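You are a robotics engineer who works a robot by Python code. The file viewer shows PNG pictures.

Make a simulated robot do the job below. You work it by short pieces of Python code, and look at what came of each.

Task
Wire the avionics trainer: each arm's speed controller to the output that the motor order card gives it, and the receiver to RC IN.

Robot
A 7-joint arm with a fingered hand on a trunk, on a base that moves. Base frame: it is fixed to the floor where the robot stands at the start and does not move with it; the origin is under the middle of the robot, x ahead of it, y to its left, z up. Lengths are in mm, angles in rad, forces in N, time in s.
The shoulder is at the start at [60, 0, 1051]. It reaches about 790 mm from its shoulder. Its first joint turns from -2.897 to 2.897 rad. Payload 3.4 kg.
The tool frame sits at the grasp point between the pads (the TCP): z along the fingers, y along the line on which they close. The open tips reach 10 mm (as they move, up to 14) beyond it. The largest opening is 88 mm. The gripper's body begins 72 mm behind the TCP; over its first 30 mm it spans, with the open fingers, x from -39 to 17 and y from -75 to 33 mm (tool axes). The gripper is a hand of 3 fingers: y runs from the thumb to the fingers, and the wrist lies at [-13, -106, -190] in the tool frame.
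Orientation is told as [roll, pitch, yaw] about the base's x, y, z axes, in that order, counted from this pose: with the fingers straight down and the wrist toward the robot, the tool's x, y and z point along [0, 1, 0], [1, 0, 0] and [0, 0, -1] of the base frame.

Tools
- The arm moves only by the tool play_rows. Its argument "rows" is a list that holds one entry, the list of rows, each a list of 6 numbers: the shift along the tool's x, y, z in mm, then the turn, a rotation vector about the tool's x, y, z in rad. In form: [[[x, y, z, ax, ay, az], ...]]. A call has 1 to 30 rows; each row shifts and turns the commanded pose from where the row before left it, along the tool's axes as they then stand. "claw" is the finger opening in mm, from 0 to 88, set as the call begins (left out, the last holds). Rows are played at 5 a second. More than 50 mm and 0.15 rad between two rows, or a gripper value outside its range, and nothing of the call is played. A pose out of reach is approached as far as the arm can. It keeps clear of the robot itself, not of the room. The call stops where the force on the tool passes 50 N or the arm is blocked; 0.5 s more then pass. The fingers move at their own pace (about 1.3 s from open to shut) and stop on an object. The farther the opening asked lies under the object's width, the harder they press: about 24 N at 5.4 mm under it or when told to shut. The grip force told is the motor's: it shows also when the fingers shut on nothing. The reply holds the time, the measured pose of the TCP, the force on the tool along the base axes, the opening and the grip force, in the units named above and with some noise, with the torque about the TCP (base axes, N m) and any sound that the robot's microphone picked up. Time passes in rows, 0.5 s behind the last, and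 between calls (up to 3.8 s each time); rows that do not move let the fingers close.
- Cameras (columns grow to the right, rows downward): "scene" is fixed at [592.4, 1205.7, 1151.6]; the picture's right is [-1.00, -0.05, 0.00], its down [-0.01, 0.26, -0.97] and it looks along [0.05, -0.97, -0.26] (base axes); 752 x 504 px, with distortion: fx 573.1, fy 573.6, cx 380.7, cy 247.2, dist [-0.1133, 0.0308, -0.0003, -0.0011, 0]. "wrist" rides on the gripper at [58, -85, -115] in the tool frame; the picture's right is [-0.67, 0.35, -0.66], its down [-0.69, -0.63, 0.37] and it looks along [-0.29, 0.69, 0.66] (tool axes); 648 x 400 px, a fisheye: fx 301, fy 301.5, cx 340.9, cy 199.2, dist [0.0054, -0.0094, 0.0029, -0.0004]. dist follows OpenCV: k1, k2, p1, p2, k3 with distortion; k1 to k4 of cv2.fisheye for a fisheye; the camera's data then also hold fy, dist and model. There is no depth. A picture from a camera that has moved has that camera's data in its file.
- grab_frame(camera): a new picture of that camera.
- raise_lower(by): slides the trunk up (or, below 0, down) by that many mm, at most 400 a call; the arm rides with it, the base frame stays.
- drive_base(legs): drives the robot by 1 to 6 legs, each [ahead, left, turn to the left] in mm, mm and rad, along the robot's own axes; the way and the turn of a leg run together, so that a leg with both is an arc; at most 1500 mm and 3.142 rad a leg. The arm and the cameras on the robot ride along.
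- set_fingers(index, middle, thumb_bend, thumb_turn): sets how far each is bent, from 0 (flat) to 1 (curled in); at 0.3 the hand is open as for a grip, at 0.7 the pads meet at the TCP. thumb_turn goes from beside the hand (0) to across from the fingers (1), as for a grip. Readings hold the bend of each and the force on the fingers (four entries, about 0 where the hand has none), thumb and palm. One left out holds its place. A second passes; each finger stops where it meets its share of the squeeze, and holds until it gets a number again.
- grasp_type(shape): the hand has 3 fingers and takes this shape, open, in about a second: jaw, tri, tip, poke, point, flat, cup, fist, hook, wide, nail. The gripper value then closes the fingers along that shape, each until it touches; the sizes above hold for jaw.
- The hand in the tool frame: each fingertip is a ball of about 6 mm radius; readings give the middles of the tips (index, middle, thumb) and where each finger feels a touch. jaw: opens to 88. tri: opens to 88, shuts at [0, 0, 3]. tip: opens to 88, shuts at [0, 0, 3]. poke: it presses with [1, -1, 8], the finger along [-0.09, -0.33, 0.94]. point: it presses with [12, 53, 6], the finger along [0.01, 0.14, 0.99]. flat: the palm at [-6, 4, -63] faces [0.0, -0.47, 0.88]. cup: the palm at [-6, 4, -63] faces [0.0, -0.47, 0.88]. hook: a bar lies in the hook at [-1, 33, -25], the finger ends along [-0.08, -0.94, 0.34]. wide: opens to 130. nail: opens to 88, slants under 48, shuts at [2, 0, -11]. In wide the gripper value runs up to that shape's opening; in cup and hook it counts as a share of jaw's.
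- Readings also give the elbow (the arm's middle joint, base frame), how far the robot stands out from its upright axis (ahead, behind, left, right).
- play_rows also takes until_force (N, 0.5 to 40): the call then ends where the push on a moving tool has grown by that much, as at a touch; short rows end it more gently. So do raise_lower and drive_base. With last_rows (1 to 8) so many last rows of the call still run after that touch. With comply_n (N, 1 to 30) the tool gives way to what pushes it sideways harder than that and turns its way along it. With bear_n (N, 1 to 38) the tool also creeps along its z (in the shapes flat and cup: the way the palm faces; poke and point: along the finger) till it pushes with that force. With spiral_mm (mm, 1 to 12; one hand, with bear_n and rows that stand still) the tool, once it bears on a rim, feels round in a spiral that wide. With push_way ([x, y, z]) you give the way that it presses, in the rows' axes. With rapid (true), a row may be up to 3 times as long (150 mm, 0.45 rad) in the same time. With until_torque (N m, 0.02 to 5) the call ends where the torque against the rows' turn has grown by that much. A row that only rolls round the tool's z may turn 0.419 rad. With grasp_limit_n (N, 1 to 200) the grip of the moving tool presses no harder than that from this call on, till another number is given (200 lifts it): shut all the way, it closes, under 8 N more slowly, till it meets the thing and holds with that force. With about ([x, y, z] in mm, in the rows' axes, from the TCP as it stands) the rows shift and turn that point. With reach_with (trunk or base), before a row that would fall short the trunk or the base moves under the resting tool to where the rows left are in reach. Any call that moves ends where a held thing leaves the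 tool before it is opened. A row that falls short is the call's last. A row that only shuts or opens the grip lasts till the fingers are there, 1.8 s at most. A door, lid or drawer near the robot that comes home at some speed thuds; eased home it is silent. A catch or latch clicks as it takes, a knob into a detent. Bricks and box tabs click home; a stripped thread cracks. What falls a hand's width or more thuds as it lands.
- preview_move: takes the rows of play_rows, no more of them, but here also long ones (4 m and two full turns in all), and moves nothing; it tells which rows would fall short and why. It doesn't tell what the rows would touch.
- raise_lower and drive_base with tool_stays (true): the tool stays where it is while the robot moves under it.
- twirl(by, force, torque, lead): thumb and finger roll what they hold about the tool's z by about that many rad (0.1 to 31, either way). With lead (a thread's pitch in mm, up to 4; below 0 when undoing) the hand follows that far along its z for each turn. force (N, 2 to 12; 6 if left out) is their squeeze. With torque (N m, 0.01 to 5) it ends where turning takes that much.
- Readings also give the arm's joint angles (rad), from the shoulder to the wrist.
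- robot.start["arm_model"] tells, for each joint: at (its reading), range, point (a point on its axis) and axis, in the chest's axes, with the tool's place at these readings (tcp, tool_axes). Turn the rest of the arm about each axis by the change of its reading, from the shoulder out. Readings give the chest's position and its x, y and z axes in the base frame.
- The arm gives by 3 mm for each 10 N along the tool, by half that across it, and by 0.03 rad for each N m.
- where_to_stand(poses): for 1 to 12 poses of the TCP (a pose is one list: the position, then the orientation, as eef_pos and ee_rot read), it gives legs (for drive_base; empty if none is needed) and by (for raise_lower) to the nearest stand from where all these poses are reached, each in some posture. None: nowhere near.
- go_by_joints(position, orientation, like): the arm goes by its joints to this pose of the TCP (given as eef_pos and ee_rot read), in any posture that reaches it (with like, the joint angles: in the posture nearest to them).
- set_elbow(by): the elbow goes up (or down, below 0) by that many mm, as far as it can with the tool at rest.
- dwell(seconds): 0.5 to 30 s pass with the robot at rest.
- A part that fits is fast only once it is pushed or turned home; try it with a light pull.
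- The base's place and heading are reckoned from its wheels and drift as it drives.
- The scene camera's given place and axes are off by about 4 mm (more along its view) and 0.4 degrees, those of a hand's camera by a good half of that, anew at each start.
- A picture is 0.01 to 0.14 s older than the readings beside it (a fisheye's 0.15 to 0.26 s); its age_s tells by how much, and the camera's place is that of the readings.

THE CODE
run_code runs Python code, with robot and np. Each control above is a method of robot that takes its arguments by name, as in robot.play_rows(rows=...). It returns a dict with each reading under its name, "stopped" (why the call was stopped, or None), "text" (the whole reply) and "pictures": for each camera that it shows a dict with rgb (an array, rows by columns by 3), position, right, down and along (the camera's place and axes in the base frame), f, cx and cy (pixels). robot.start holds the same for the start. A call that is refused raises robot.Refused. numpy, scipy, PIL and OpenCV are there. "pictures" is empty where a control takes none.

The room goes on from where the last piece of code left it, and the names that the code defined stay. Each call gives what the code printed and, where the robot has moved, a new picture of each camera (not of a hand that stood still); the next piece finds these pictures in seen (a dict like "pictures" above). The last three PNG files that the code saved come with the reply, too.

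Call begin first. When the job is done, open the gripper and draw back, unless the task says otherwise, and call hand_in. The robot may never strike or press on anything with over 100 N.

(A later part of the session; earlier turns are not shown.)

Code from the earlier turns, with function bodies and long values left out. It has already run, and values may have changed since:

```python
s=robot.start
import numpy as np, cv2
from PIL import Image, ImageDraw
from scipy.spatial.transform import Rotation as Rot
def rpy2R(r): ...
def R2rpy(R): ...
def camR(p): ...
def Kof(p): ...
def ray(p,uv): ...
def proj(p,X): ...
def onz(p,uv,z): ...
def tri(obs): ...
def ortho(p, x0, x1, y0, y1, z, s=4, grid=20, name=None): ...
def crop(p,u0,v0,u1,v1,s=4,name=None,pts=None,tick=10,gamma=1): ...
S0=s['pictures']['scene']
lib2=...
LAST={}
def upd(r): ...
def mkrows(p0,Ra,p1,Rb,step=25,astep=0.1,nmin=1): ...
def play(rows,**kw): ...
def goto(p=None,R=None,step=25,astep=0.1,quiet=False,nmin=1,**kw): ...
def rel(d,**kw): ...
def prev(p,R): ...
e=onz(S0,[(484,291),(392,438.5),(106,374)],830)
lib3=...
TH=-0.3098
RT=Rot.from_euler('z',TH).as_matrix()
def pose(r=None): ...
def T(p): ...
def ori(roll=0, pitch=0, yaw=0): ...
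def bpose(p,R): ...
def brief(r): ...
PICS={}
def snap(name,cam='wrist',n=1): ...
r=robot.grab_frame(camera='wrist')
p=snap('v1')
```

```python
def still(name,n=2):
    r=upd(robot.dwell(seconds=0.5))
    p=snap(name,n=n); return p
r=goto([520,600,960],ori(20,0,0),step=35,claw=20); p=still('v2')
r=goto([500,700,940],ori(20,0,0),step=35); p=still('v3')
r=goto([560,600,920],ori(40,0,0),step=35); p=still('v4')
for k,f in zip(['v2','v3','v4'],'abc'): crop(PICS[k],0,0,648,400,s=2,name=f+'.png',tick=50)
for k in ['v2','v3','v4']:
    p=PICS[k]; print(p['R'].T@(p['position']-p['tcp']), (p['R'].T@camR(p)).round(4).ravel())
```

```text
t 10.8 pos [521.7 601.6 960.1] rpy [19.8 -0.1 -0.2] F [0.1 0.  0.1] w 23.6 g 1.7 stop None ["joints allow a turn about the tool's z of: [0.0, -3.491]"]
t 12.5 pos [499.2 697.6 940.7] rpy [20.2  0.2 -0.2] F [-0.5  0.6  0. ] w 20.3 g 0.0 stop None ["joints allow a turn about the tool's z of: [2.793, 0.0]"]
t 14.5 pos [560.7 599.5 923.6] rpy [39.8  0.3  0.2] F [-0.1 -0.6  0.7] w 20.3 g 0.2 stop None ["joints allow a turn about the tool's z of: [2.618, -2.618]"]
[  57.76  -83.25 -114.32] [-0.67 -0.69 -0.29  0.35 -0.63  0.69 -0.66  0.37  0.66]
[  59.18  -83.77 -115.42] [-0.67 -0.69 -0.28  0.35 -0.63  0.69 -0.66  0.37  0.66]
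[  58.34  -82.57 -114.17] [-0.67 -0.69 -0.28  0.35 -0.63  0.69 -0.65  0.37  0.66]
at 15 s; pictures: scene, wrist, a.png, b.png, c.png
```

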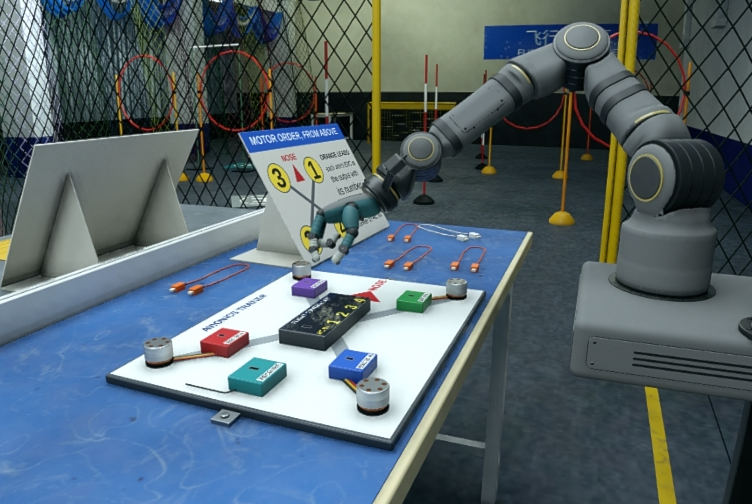

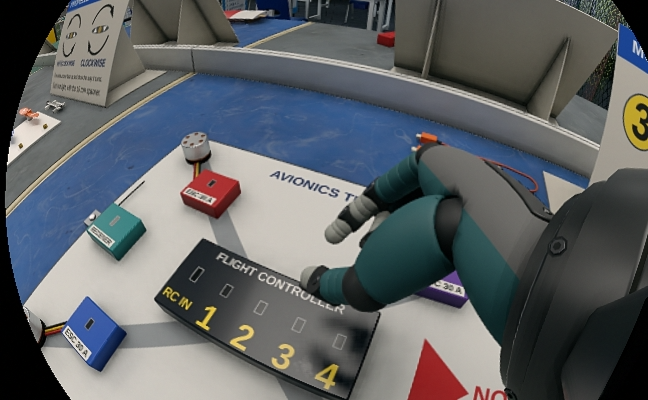

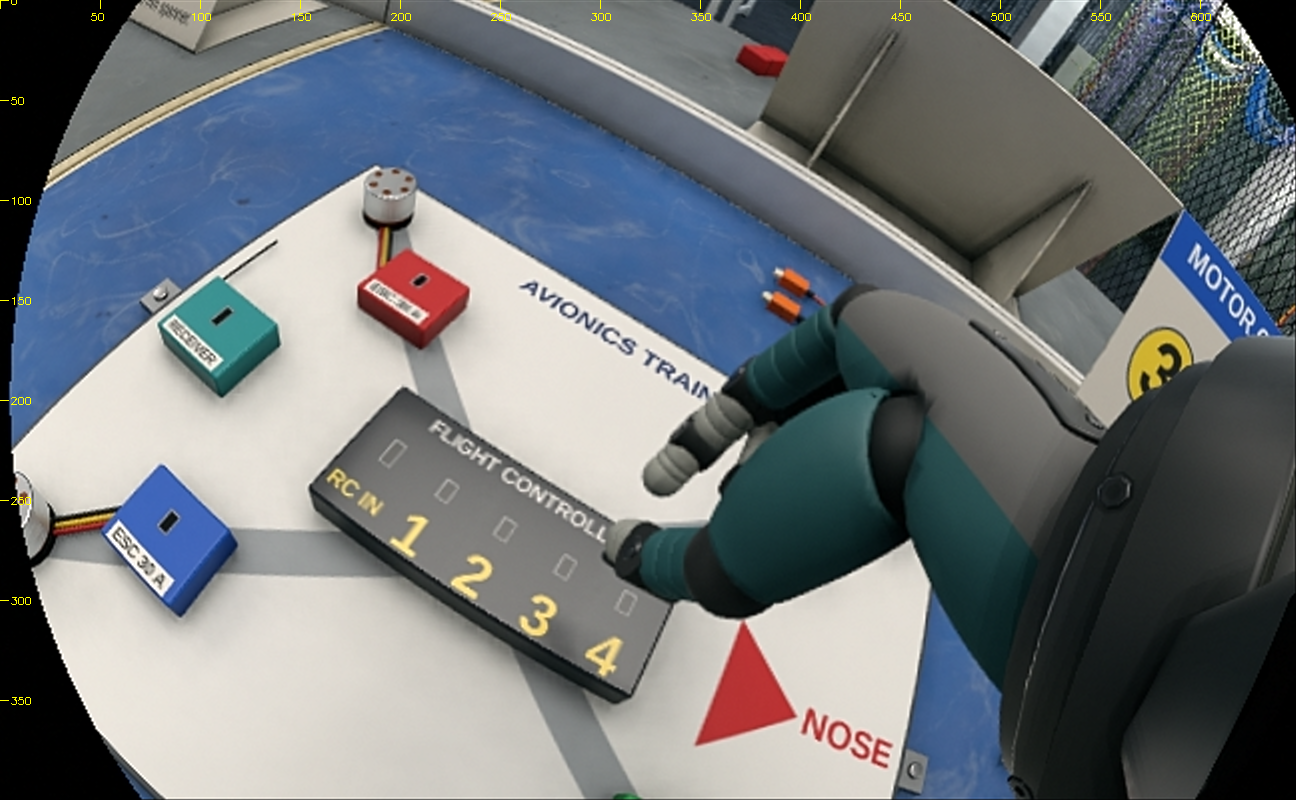

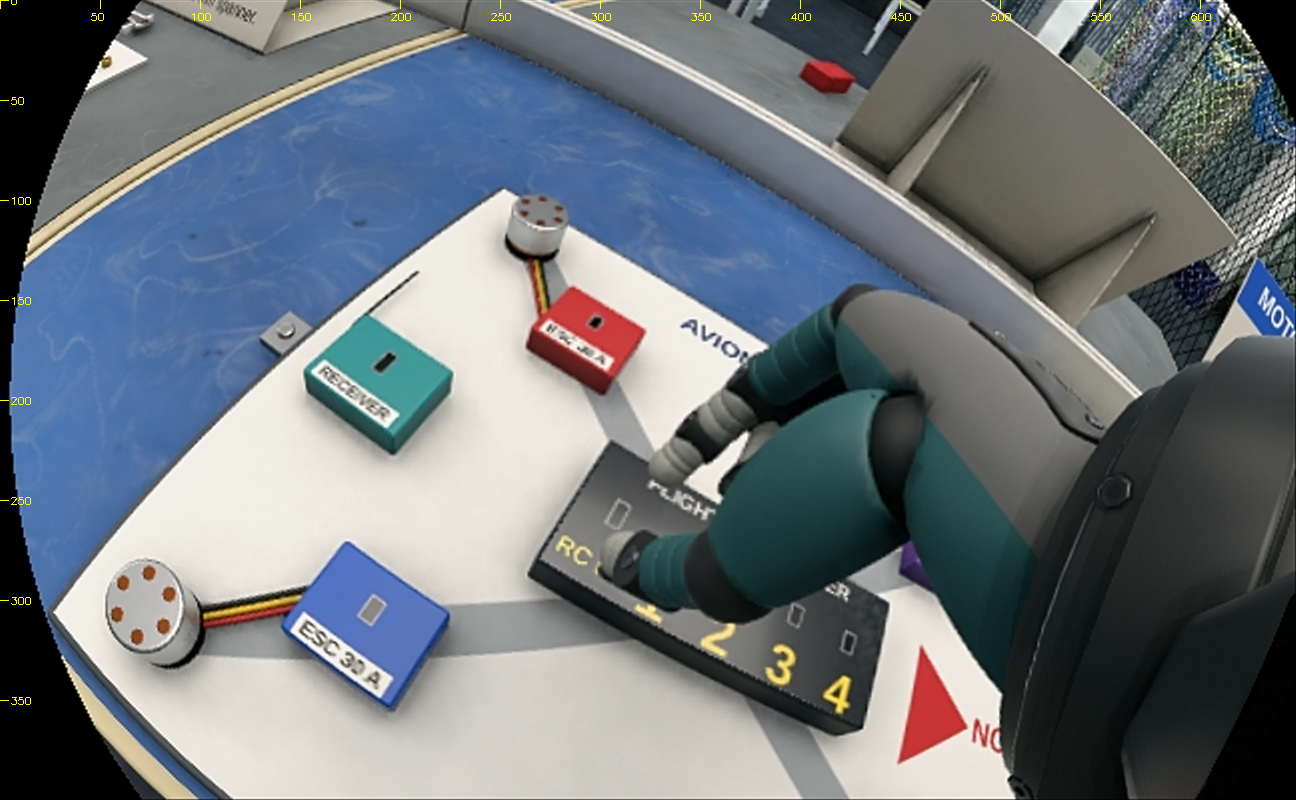

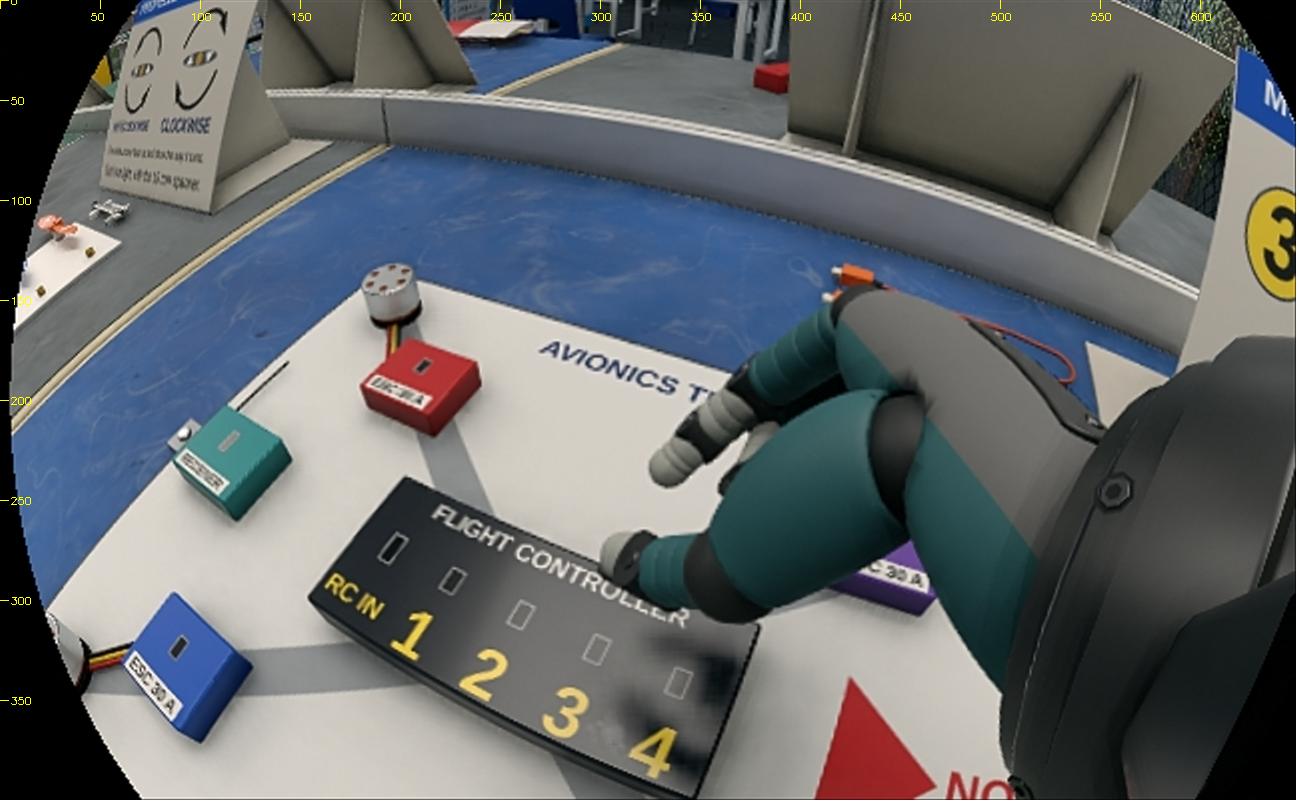

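```python
for i in range(4):
    q=robot.grab_frame(camera='wrist')['pictures']['wrist']; print(q['position'],q['along'].tolist(),q['right'].tolist())
for i in range(4):
    r=upd(robot.dwell(seconds=0.5)); print(r['eef_pos'],r['ee_rot'],r['joint angles'],r['chest position'])
r=goto([560,480,940],ori(20,0,0),step=35); p=still('v5')
r=goto([680,580,930],ori(0,10,0),step=35); p=still('v6')
r=goto([560,600,940],ori(-35,0,0),step=35); p=still('v7')
print(LAST['joint angles'])
for k,f in zip(['v5','v6','v7'],'abc'): crop(PICS[k],0,0,648,400,s=2,name=f+'.png',tick=50)
```

```text
[ 629.6  397.7 1048.7] [0.7224, -0.011, -0.6914] [0.0539, -0.996, 0.0721]
[ 629.6  397.7 1048.7] [0.7224, -0.011, -0.6914] [0.0539, -0.996, 0.0721]
[ 629.6  397.7 1048.7] [0.7224, -0.011, -0.6914] [0.0539, -0.996, 0.0721]
[ 629.6  397.7 1048.7] [0.7224, -0.011, -0.6914] [0.0539, -0.996, 0.0721]
[716.5, 400.2, 923.3] [0.695, 0.003, -0.304] [0.909, 0.798, 1.114, 1.99, -0.265, 0.065, 0.284] [165.0, 433.4, 1050.6]
[716.5, 400.3, 923.3] [0.695, 0.003, -0.304] [0.909, 0.798, 1.114, 1.99, -0.265, 0.065, 0.284] [165.0, 433.4, 1050.6]
[716.5, 400.3, 923.3] [0.695, 0.003, -0.304] [0.909, 0.798, 1.114, 1.99, -0.265, 0.065, 0.284] [165.0, 433.4, 1050.6]
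[716.5, 400.2, 923.4] [0.695, 0.003, -0.304] [0.909, 0.798, 1.114, 1.99, -0.265, 0.065, 0.284] [165.0, 433.4, 1050.6]
t 18.4 pos [558.  479.2 937.7] rpy [20.2 -0.3 -0.1] F [ 0.8  0.2 -0.7] w 20.3 g 0.1 stop None ["joints allow a turn about the tool's z of: [2.618, -2.269]"]
t 21.2 pos [679.9 580.9 930.8] rpy [ 0.1 10.1 -0.1] F [ 0.1 -0.4  0.3] w 20.3 g 0.1 stop None ["joints allow a turn about the tool's z of: [0.698, -0.698]"]
t 23.6 pos [562.1 603.2 940.6] rpy [-35.1  -0.4   0.2] F [-0.6 -0.8  0.3] w 20.3 g 0.1 stop None ["joints allow a turn about the tool's z of: [1.571, -2.094]"]
[-0.417, 0.564, 0.209, 1.634, -1.187, 1.005, 1.073]
at 24 s; pictures: scene, wrist, a.png, b.png, c.png
```

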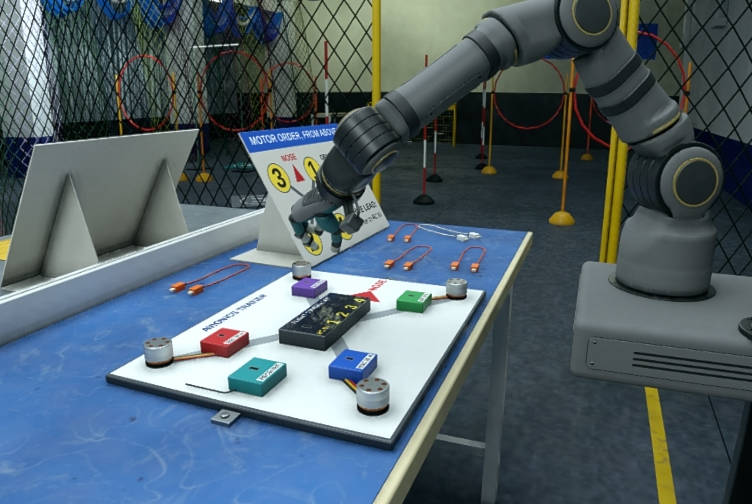

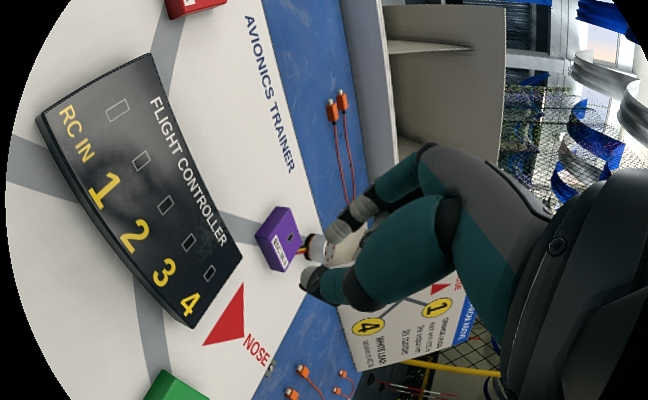

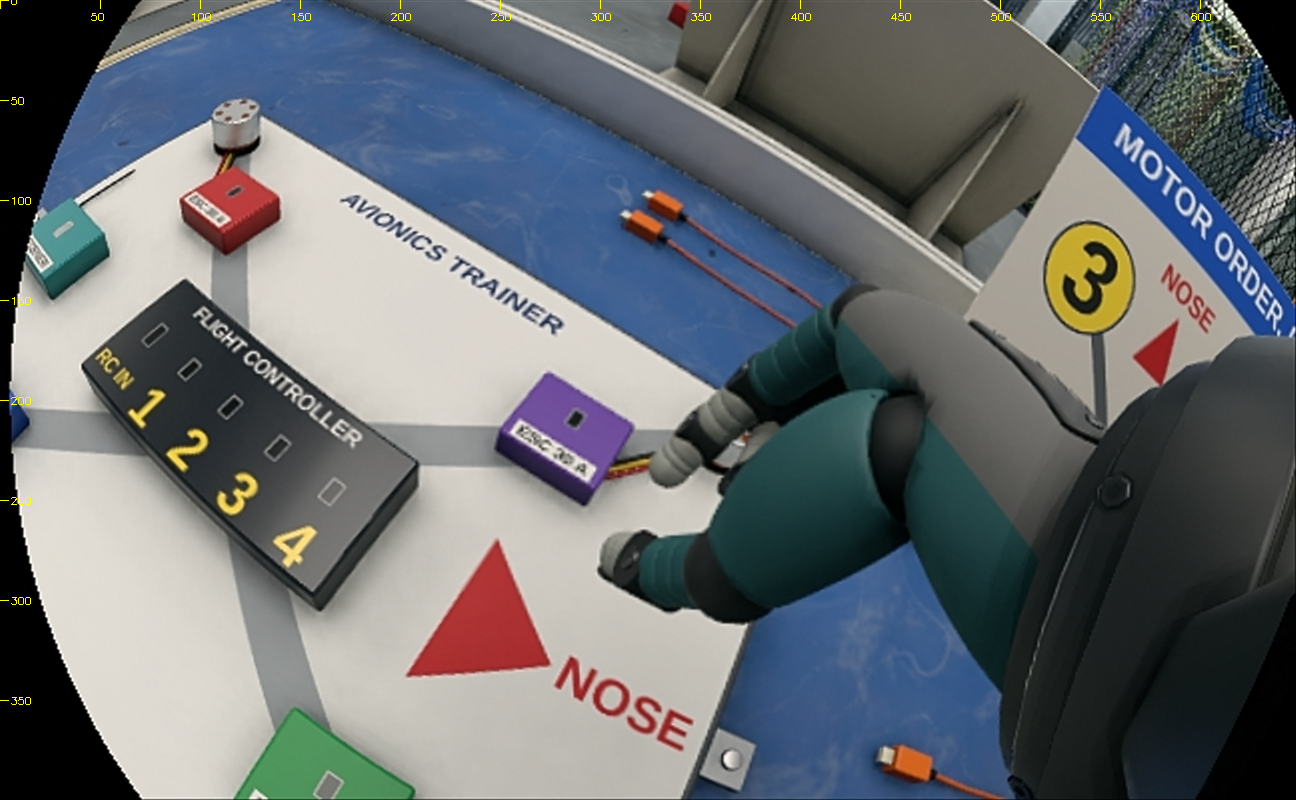

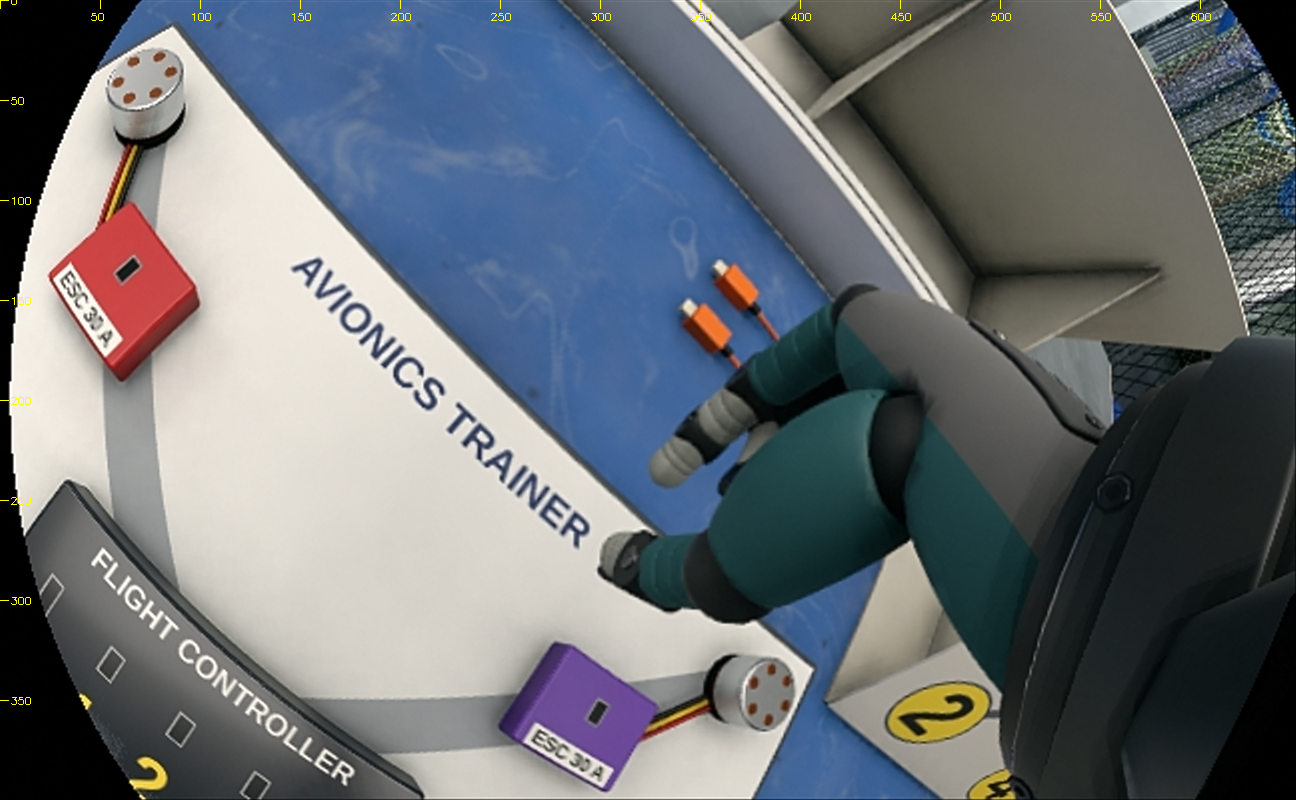

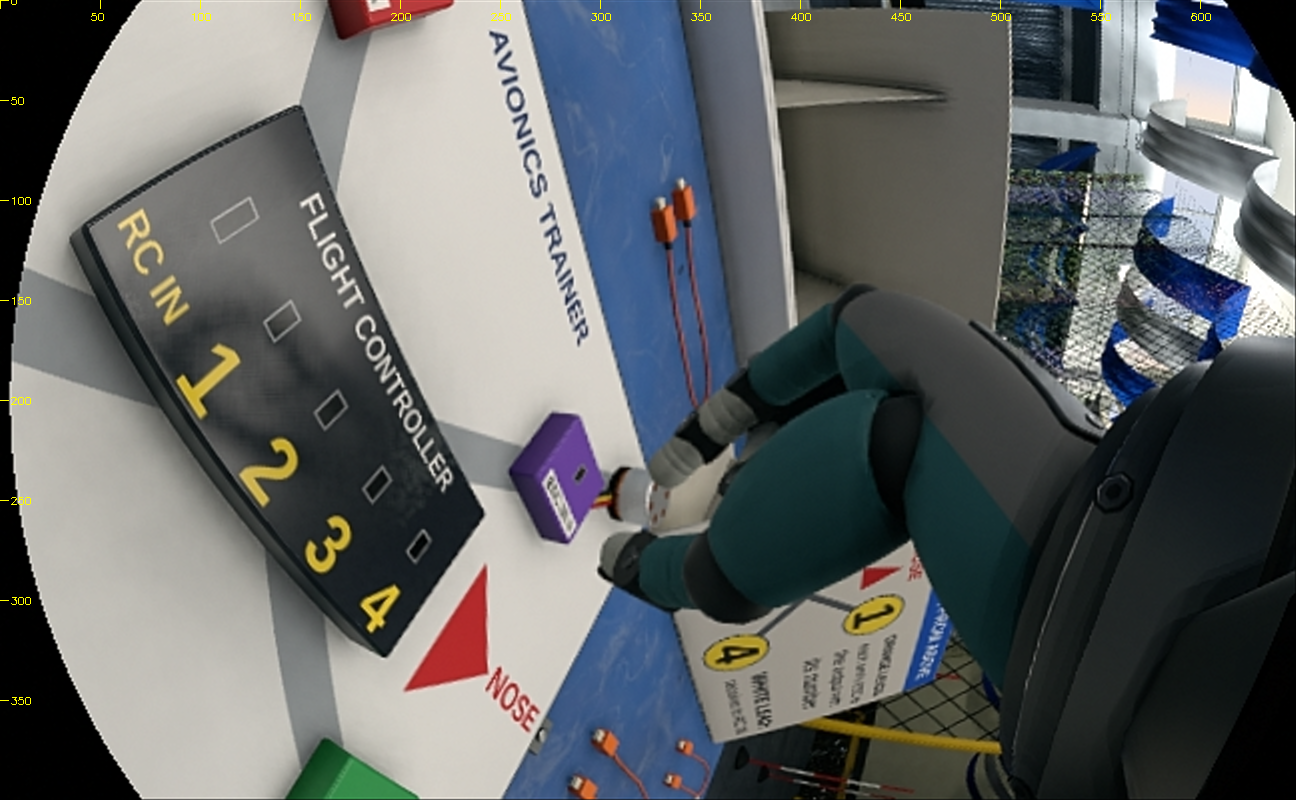

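```python
OBS={
'v1':dict(RC=(270,251),s1=(305,291),s2=(341,330),s3=(380,371),s4=(421,412),recv=(163,115),red=(330,121),blue=(81,272),purple=(583,383),green=(406,626),A=(518,460),B=(452,550),C=(544,555)),
'v2':dict(RC=(393,453),s1=(446,491),s2=(505,528),s3=(565,566),s4=(625,602),recv=(223,316),red=(420,280),blue=(169,522),A=(744,620),B=(695,745),C=(797,716)),
'v3':dict(RC=(619,514),s3=(796,615),s4=(849,642),recv=(385,362),red=(596,321),blue=(372,610),A=(921,645),B=(898,764),C=(968,728)),
'v4':dict(RC=(393,548),s1=(453,581),s2=(520,615),s3=(596,649),s4=(678,683),recv=(229,440),red=(423,366),blue=(179,647),A=(849,677),C=(937,788)),
'v5':dict(RC=(155,335),s1=(189,369),s2=(230,406),s3=(277,447),s4=(331,491),recv=(64,229),red=(234,191),purple=(575,418),green=(329,785),A=(497,539),B=(405,677),C=(551,664)),
'v6':dict(s1=(111,664),s2=(180,729),red=(127,270),purple=(597,712),RC=(50,596),s3=(256,790)),
'v7':dict(RC=(235,220),s1=(282,321),s2=(331,410),s3=(377,484),s4=(419,546),purple=(580,474),A=(486,564),B=(403,691),C=(488,673))}
OBS={k:{n:np.array(a)/2 for n,a in v.items()} for k,v in OBS.items()}
names=sorted({n for v in OBS.values() for n in v})
PT={}
for n in names:
    X,e=tri([(PICS[k],OBS[k][n]) for k in OBS if n in OBS[k]]); PT[n]=X; print(n,X,e)
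from scipy.optimize import least_squares
def withpose(p,pos,Rc):
    q=dict(p); q['position']=pos; q['right'],q['down'],q['along']=Rc.T; return q
def corr(p,he,dv=None):
    Rc=camR(p); pos=p['position']+Rc@he[:3]; Rc=Rc@Rot.from_rotvec(he[3:6]).as_matrix()
    if dv is not None: pos=pos+dv[:3]; Rc=Rot.from_rotvec(dv[3:]).as_matrix()@Rc
    return withpose(p,pos,Rc)
def BA(OBS,PT):
    ks=list(OBS); names=sorted({n for v in OBS.values() for n in v})
    def unpack(x): return x[:6],x[6:6+6*len(ks)].reshape(-1,6),dict(zip(names,x[6+6*len(ks):].reshape(-1,3)))
    def res(x):
        he,dv,P=unpack(x); out=[he[:3]/2.5,he[3:]/0.005,(dv[:,:3]/0.8).ravel(),(dv[:,3:]/0.003).ravel()]
        for k,d in zip(ks,dv):
            q=corr(PICS[k],he,d); nn=list(OBS[k])
            out.append(((proj(q,[P[n] for n in nn])-np.array([OBS[k][n] for n in nn]))/0.35).ravel())
        return np.concatenate(out)
    x0=np.r_[np.zeros(6+6*len(ks)),np.concatenate([PT[n] for n in names])]
    sol=least_squares(res,x0,loss='soft_l1',x_scale='jac'); he,dv,P=unpack(sol.x)
    print('rms px',0.35*np.sqrt(np.mean(sol.fun[6+6*len(ks):]**2)))
    return he,dict(zip(ks,dv)),P
HE,DV,PT=BA(OBS,PT)
print(HE[:3],np.degrees(HE[3:]))
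for k in DV: print(k,DV[k][:3],np.degrees(DV[k][3:]))
for n in PT: print(n,PT[n])
```

```text
A [577.43 521.27 831.54] [1.68, 0.52, 0.8, 1.95, 1.01, 0.48]
B [507.74 521.58 831.35] [1.43, 0.76, 0.79, 1.21, 0.27]
C [542.3  476.81 831.29] [1.86, 0.54, 0.55, 1.27, 0.69, 0.24]
RC [546.81 700.19 853.03] [0.92, 0.28, 1.41, 1.98, 1.07, 2.57, 0.19]
blue [459.17 762.01 847.34] [1.63, 0.34, 0.58, 1.63]
green [456.06 521.83 851.06] [0.84, 0.84]
purple [638.72 520.36 849.47] [1.06, 0.92, 0.34, 0.61]
recv [551.69 825.78 848.04] [1.99, 0.65, 1.12, 2.23, 1.22]
red [641.18 758.84 849.83] [1.62, 0.51, 2.21, 1.73, 1.02, 2.4]
s1 [546.18 670.16 853.32] [1.57, 0.93, 1.99, 1.05, 1.77, 0.46]
s2 [545.9  640.6  853.78] [1.24, 0.74, 1.94, 0.83, 1.52, 0.34]
s3 [545.61 610.98 853.75] [1.48, 0.54, 1.0, 1.98, 0.91, 2.05, 0.34]
s4 [545.31 581.53 853.6 ] [1.95, 0.49, 0.91, 1.51, 0.98, 0.34]
rms px 0.19774358900340333
[ 0.91  0.41 -2.27] [-0.06 -0.08  0.25]
v1 [-0.04  0.42 -0.27] [ 0.13 -0.01  0.07]
v2 [-0.15 -0.15  0.3 ] [0.06 0.06 0.01]
v3 [ 0.39 -0.03 -0.53] [-0.03  0.04 -0.09]
v4 [-0.58 -0.22 -0.32] [-0.13  0.04 -0.02]
v5 [ 0.25 -0.24  0.11] [ 0.02 -0.03 -0.04]
v6 [0.19 1.11 1.14] [ 0.12 -0.03 -0.02]
v7 [-0.12 -0.44 -0.04] [-0.12  0.03  0.03]
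A [575.43 520.98 832.36]
B [505.7  521.88 832.43]
C [540.1  476.59 832.22]
RC [545.47 700.71 854.17]
blue [457.37 761.86 849.63]
green [454.8  522.55 848.97]
purple [637.55 520.55 850.26]
recv [550.5  825.84 849.95]
red [640.76 759.59 850.7 ]
s1 [544.93 670.9  854.02]
s2 [544.46 641.11 854.52]
s3 [543.97 611.14 854.57]
s4 [543.52 581.26 854.56]
at 24 s; pictures: none, as the robot has not moved
```

```python
def C(k): return corr(PICS[k],HE,DV.get(k))
tiles=[]
for k,n in [('v7','RC'),('v7','s1'),('v3','recv'),('v3','blue'),('v6','red'),('v6','purple'),('v1','green'),('v4','s2')]:
    X=PT[n]; tiles.append(ortho(C(k),X[0]-12,X[0]+12.001,X[1]-12,X[1]+12.001,X[2],s=15,grid=5))
Image.fromarray(np.vstack([np.hstack(tiles[:4]),np.hstack(tiles[4:])])).save('a.png')
r=goto([480,450,960],ori(0,0,0),step=35,claw=36)
r=goto([440,290,880],ori(20,0,0),step=35); p=still('p1')
crop(p,0,0,648,400,s=2,name='b.png',tick=50)
ortho(C('p1'),380,620,180,330,826,s=5,grid=10,name='c.png');
```

```text
t 26.9 pos [480.2 448.  957.4] rpy [ 0.3  0.3 -0.1] F [ 0.3 -0.2 -0.2] w 36.4 g 0.0 stop None ["joints allow a turn about the tool's z of: [0.0, 0.0]"]
t 28.6 pos [440.5 290.3 880.5] rpy [20.1 -0.3 -0. ] F [ 0.4 -0.6 -0.2] w 36.4 g 0.0 stop None ["joints allow a turn about the tool's z of: [0.698, -2.793]"]
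at 29 s; pictures: scene, wrist, a.png, b.png, c.png
```

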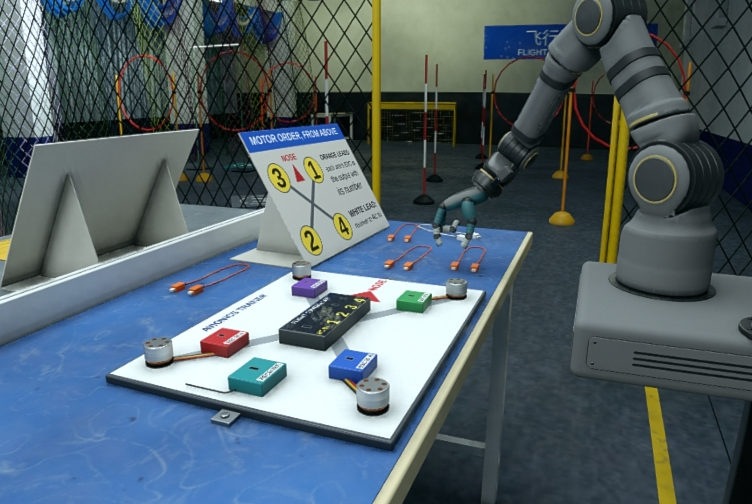

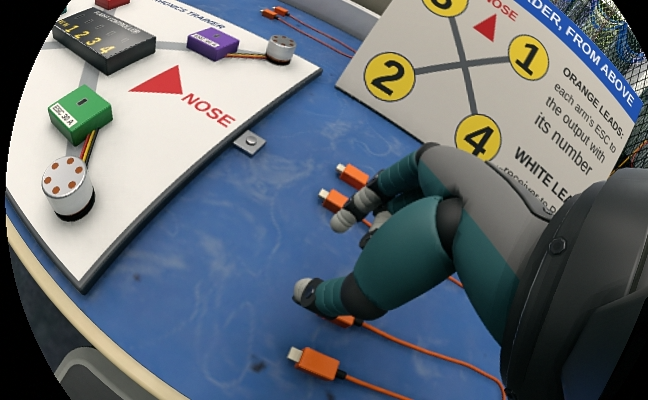

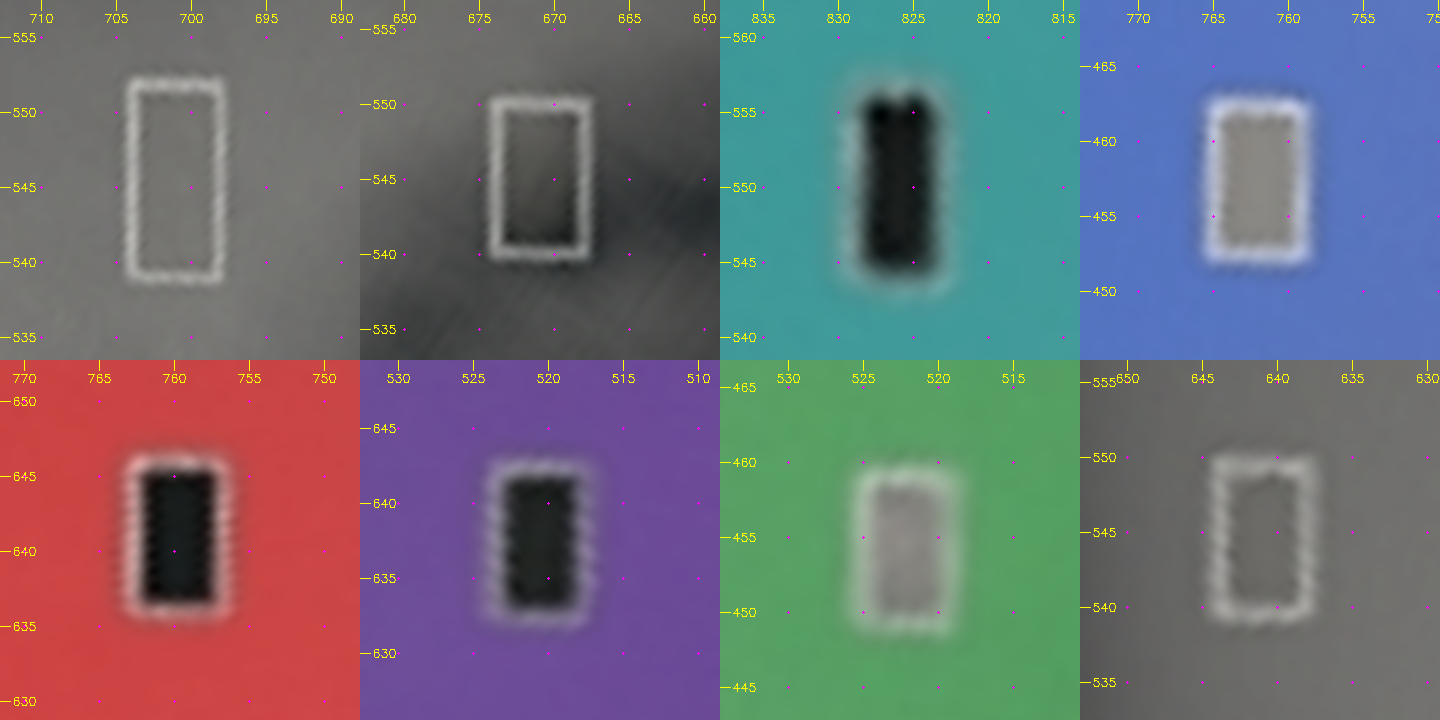

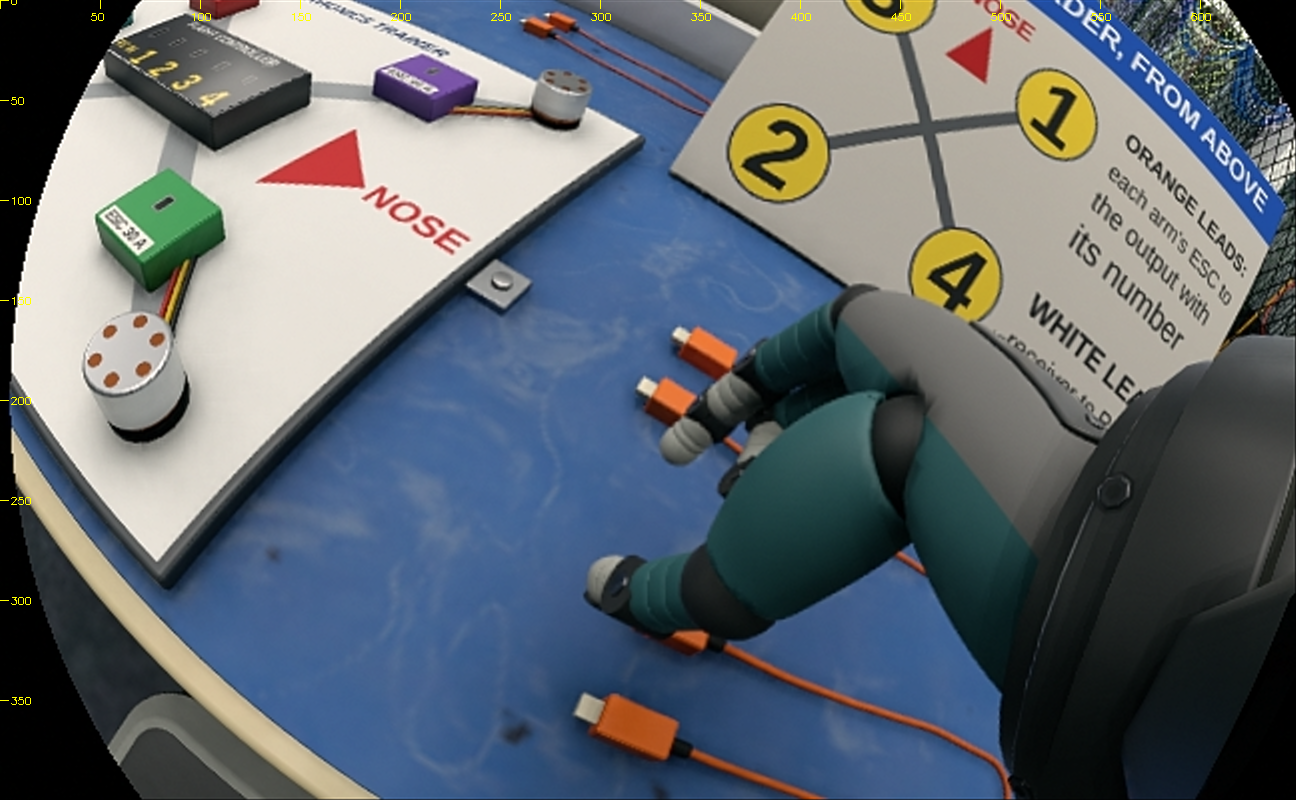

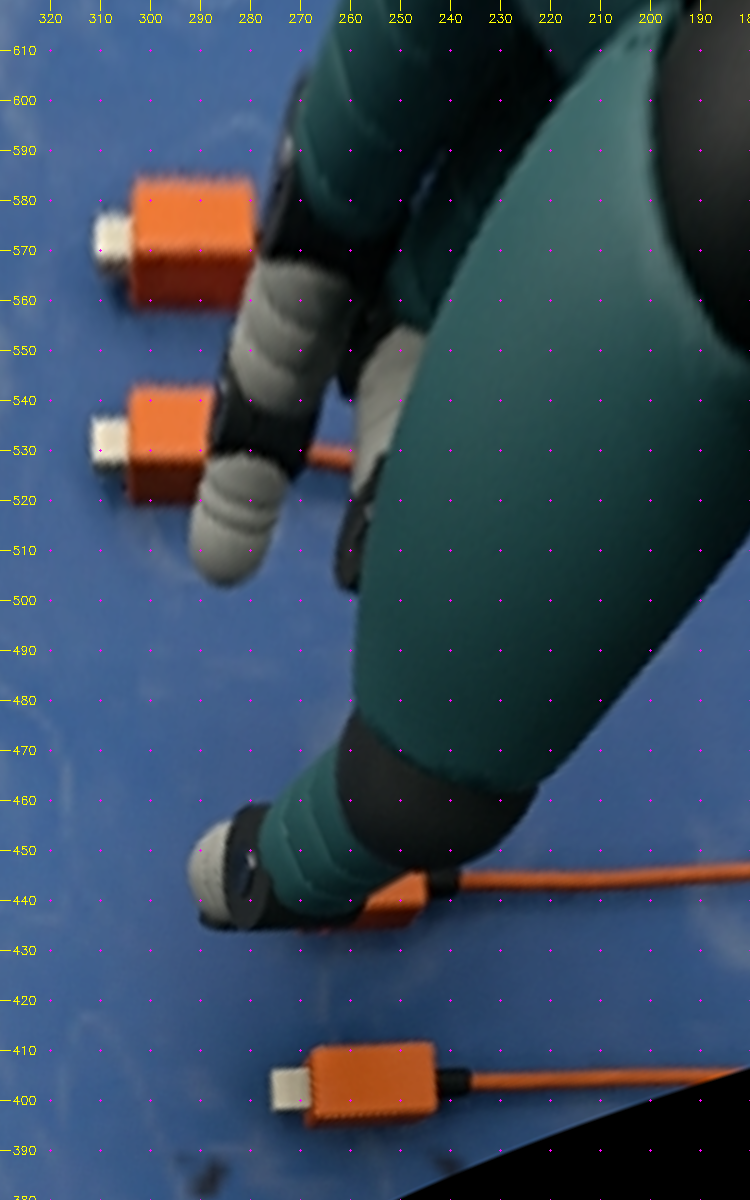

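```python
r=goto([500,260,890],ori(20,0,0),step=25); p=still('p2')
print(prev([565,260,870],ori(50,0,0)))
r=goto([565,260,870],ori(50,0,0),step=25); p=still('p3')
print(LAST['joint angles'],RT.T@LAST['elbow'])
crop(PICS['p2'],200,150,400,330,s=6,name='a.png')
crop(PICS['p3'],180,190,380,370,s=6,name='b.png')
sc=snap('s','scene'); crop(sc,380,100,620,300,s=5,name='c.png',tick=20);
```

```text
t 30.2 pos [500.6 260.3 891.3] rpy [20.3  0.   0.1] F [ 0.  -0.1 -0.4] w 36.4 g 0.0 stop None ["joints allow a turn about the tool's z of: [2.793, -1.571]"]
every row is in reach
fingertips at the last pose, as now bent (base frame): [[640.0, 71.0, 866.0], [603.0, 44.0, 889.0], [594.0, 85.0, 867.0]]
t 32.5 pos [563.5 260.5 868. ] rpy [50.   0.2  0.3] F [ 0.4  0.4 -1.2] w 36.4 g 0.1 stop None ["joints allow a turn about the tool's z of: [1.745, -0.524]"]
[0.712, 1.098, -0.065, 1.115, 1.182, 1.274, -1.044] [ 271.84  298.49 1139.1 ]
at 33 s; pictures: scene, wrist, a.png, b.png, c.png
```

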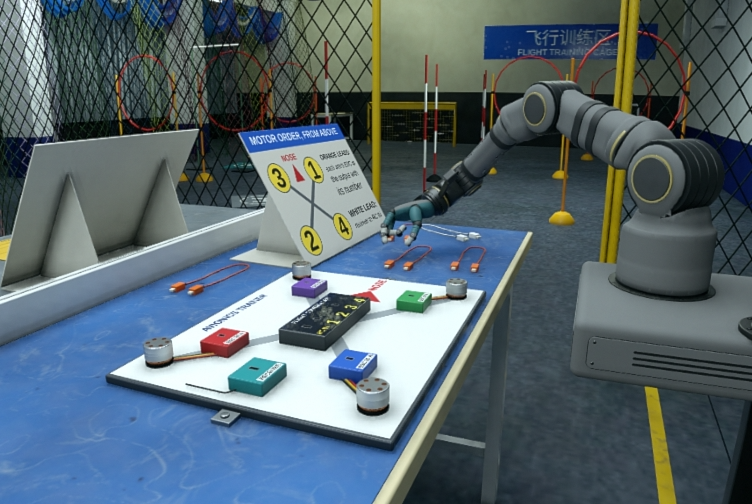

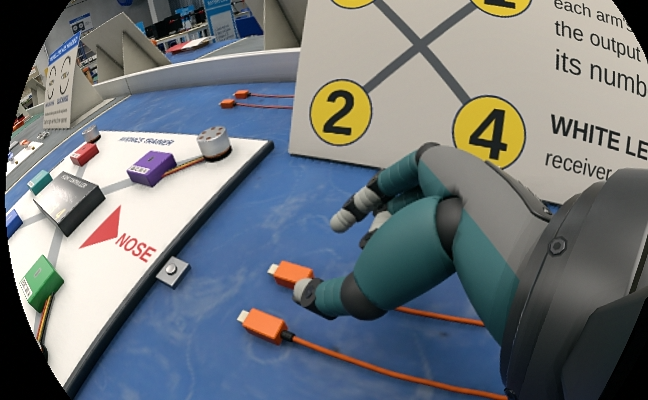

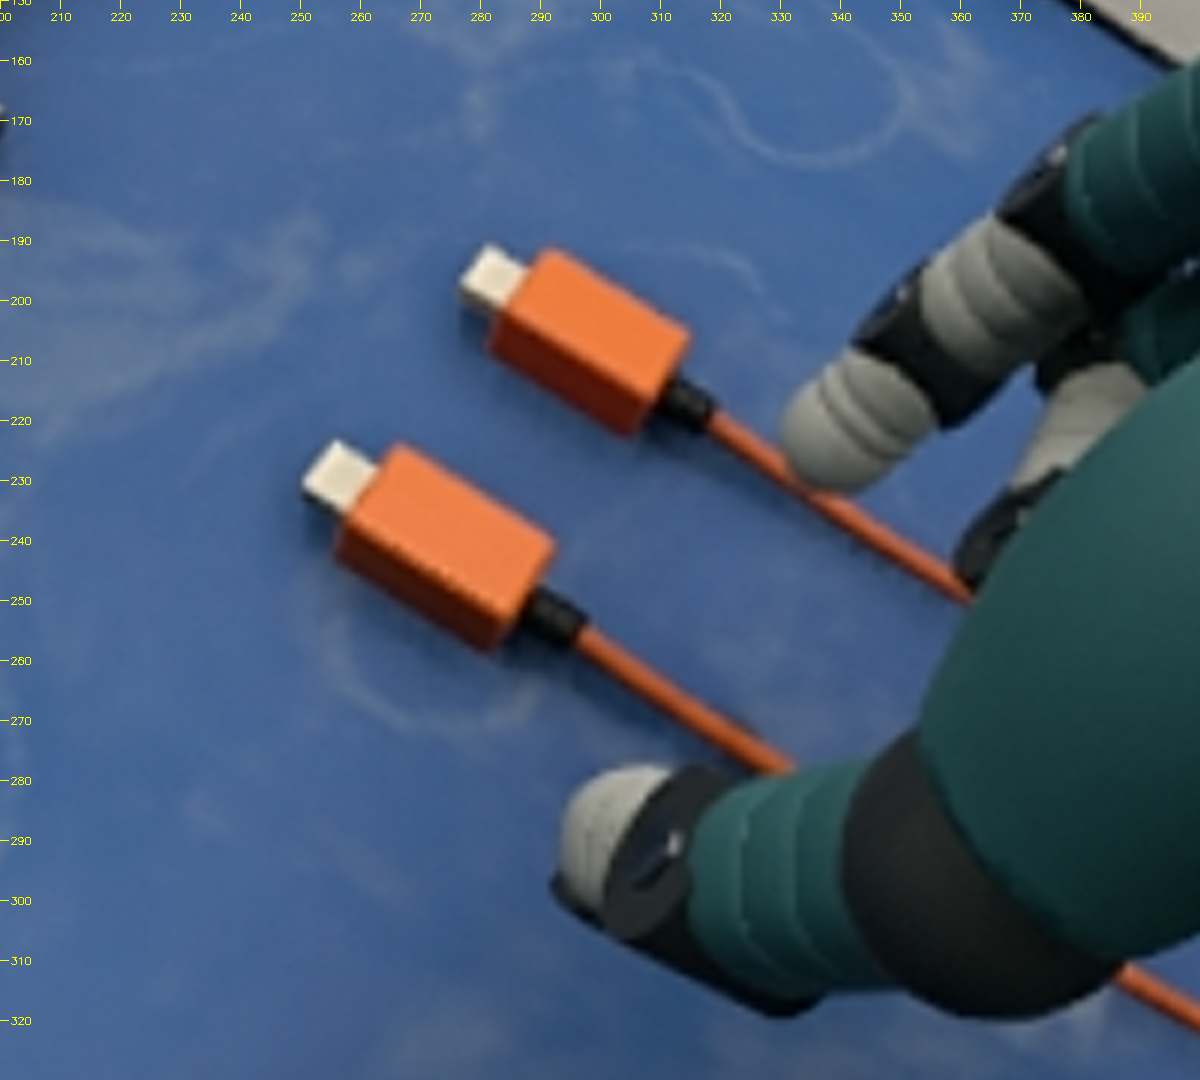

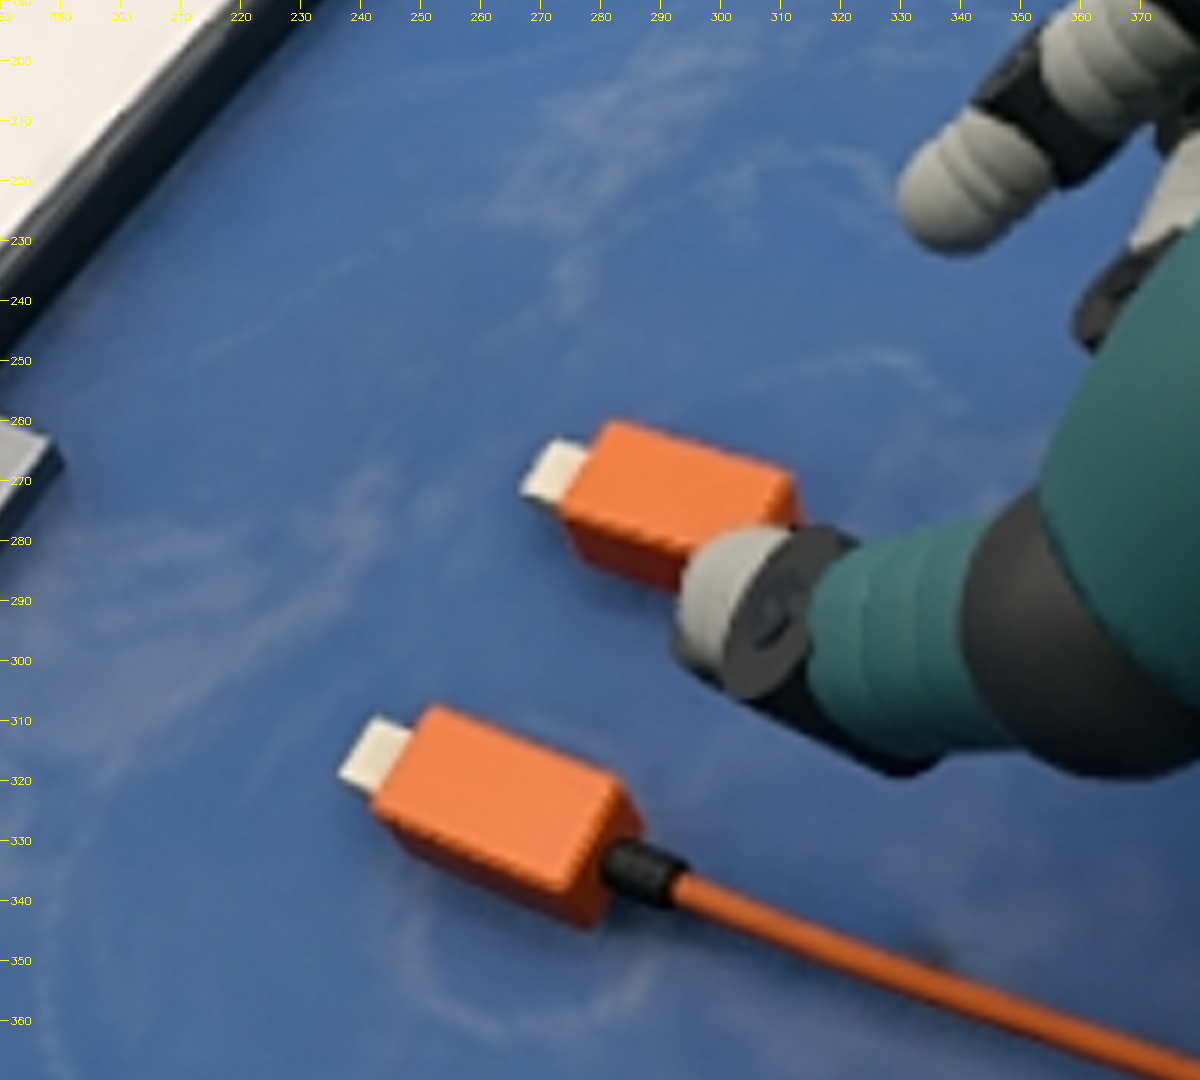

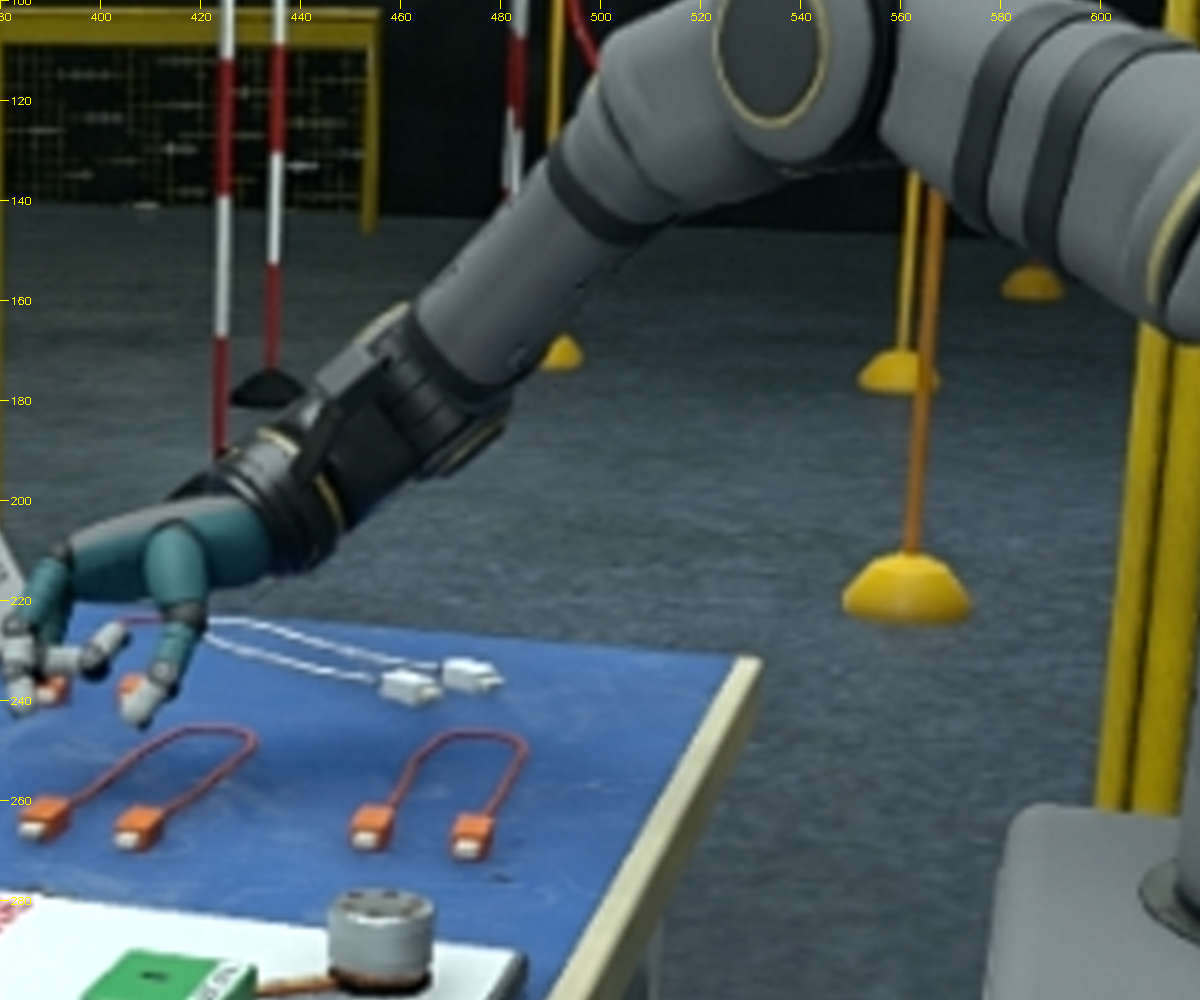

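```python
# plug frame: a = axis (toward the tip), w = width, t = thickness ; origin = body centre
def Rplug(yaw):  # lying flat, yaw 0 -> tip to +v ; columns: w, a, t
    return Rot.from_euler('z',yaw,degrees=True).as_matrix()
o2=lambda a:np.array(a)/6+[200,150]; o3=lambda a:np.array(a)/6+[180,190]
pk=[('p2','b',(1,1,1),o2((400,441))),('p2','b',(-1,1,1),o2((342,513))),('p2','b',(1,-1,1),o2((558,543))),('p2','b',(-1,-1,1),o2((500,622))),('p2','b',(-1,1,-1),o2((332,553))),('p2','b',(-1,-1,-1),o2((490,654))),
('p2','t',(1,1,1),o2((336,439))),('p2','t',(-1,1,1),o2((301,482))),
('p3','b',(1,1,1),o3((434,703))),('p3','b',(-1,1,1),o3((368,803))),('p3','b',(1,-1,1),o3((622,775))),('p3','b',(-1,-1,1),o3((566,897))),('p3','b',(-1,-1,-1),o3((592,931))),('p3','b',(1,-1,-1),o3((648,832))),
('p3','t',(1,1,1),o3((375,716))),('p3','t',(-1,1,1),o3((337,772)))]
def res(x):
    c=x[:3]; R=Rplug(x[3]); W,L,H,tw,tl,th=x[4:10]; out=[]
    for k,kind,sg,uv in pk:
        q=np.array(sg)*[W/2,L/2,H/2] if kind=='b' else np.array([sg[0]*tw/2,L/2+tl,sg[2]*th/2])
        d=x[10:13] if k=='p3' else np.zeros(3)
        out.append((proj(C(k),c+R@q+d)[0]-uv)/0.3)
    out.append(x[10:13]/0.8); out.append([(c[2]-H/2-820)/0.5])
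    return np.concatenate(out)
sol=least_squares(res,[531,292,825,0,14,24,11,8.4,7,4,0,0,0]); print(sol.x, np.abs(sol.fun).max())
```

```text
[530.29 293.18 825.28  -1.5   13.12  23.42  10.34   7.77   7.37   3.27  -0.68   0.13   0.21] 3.900994605841106
at 33 s; pictures: none, as the robot has not moved
```

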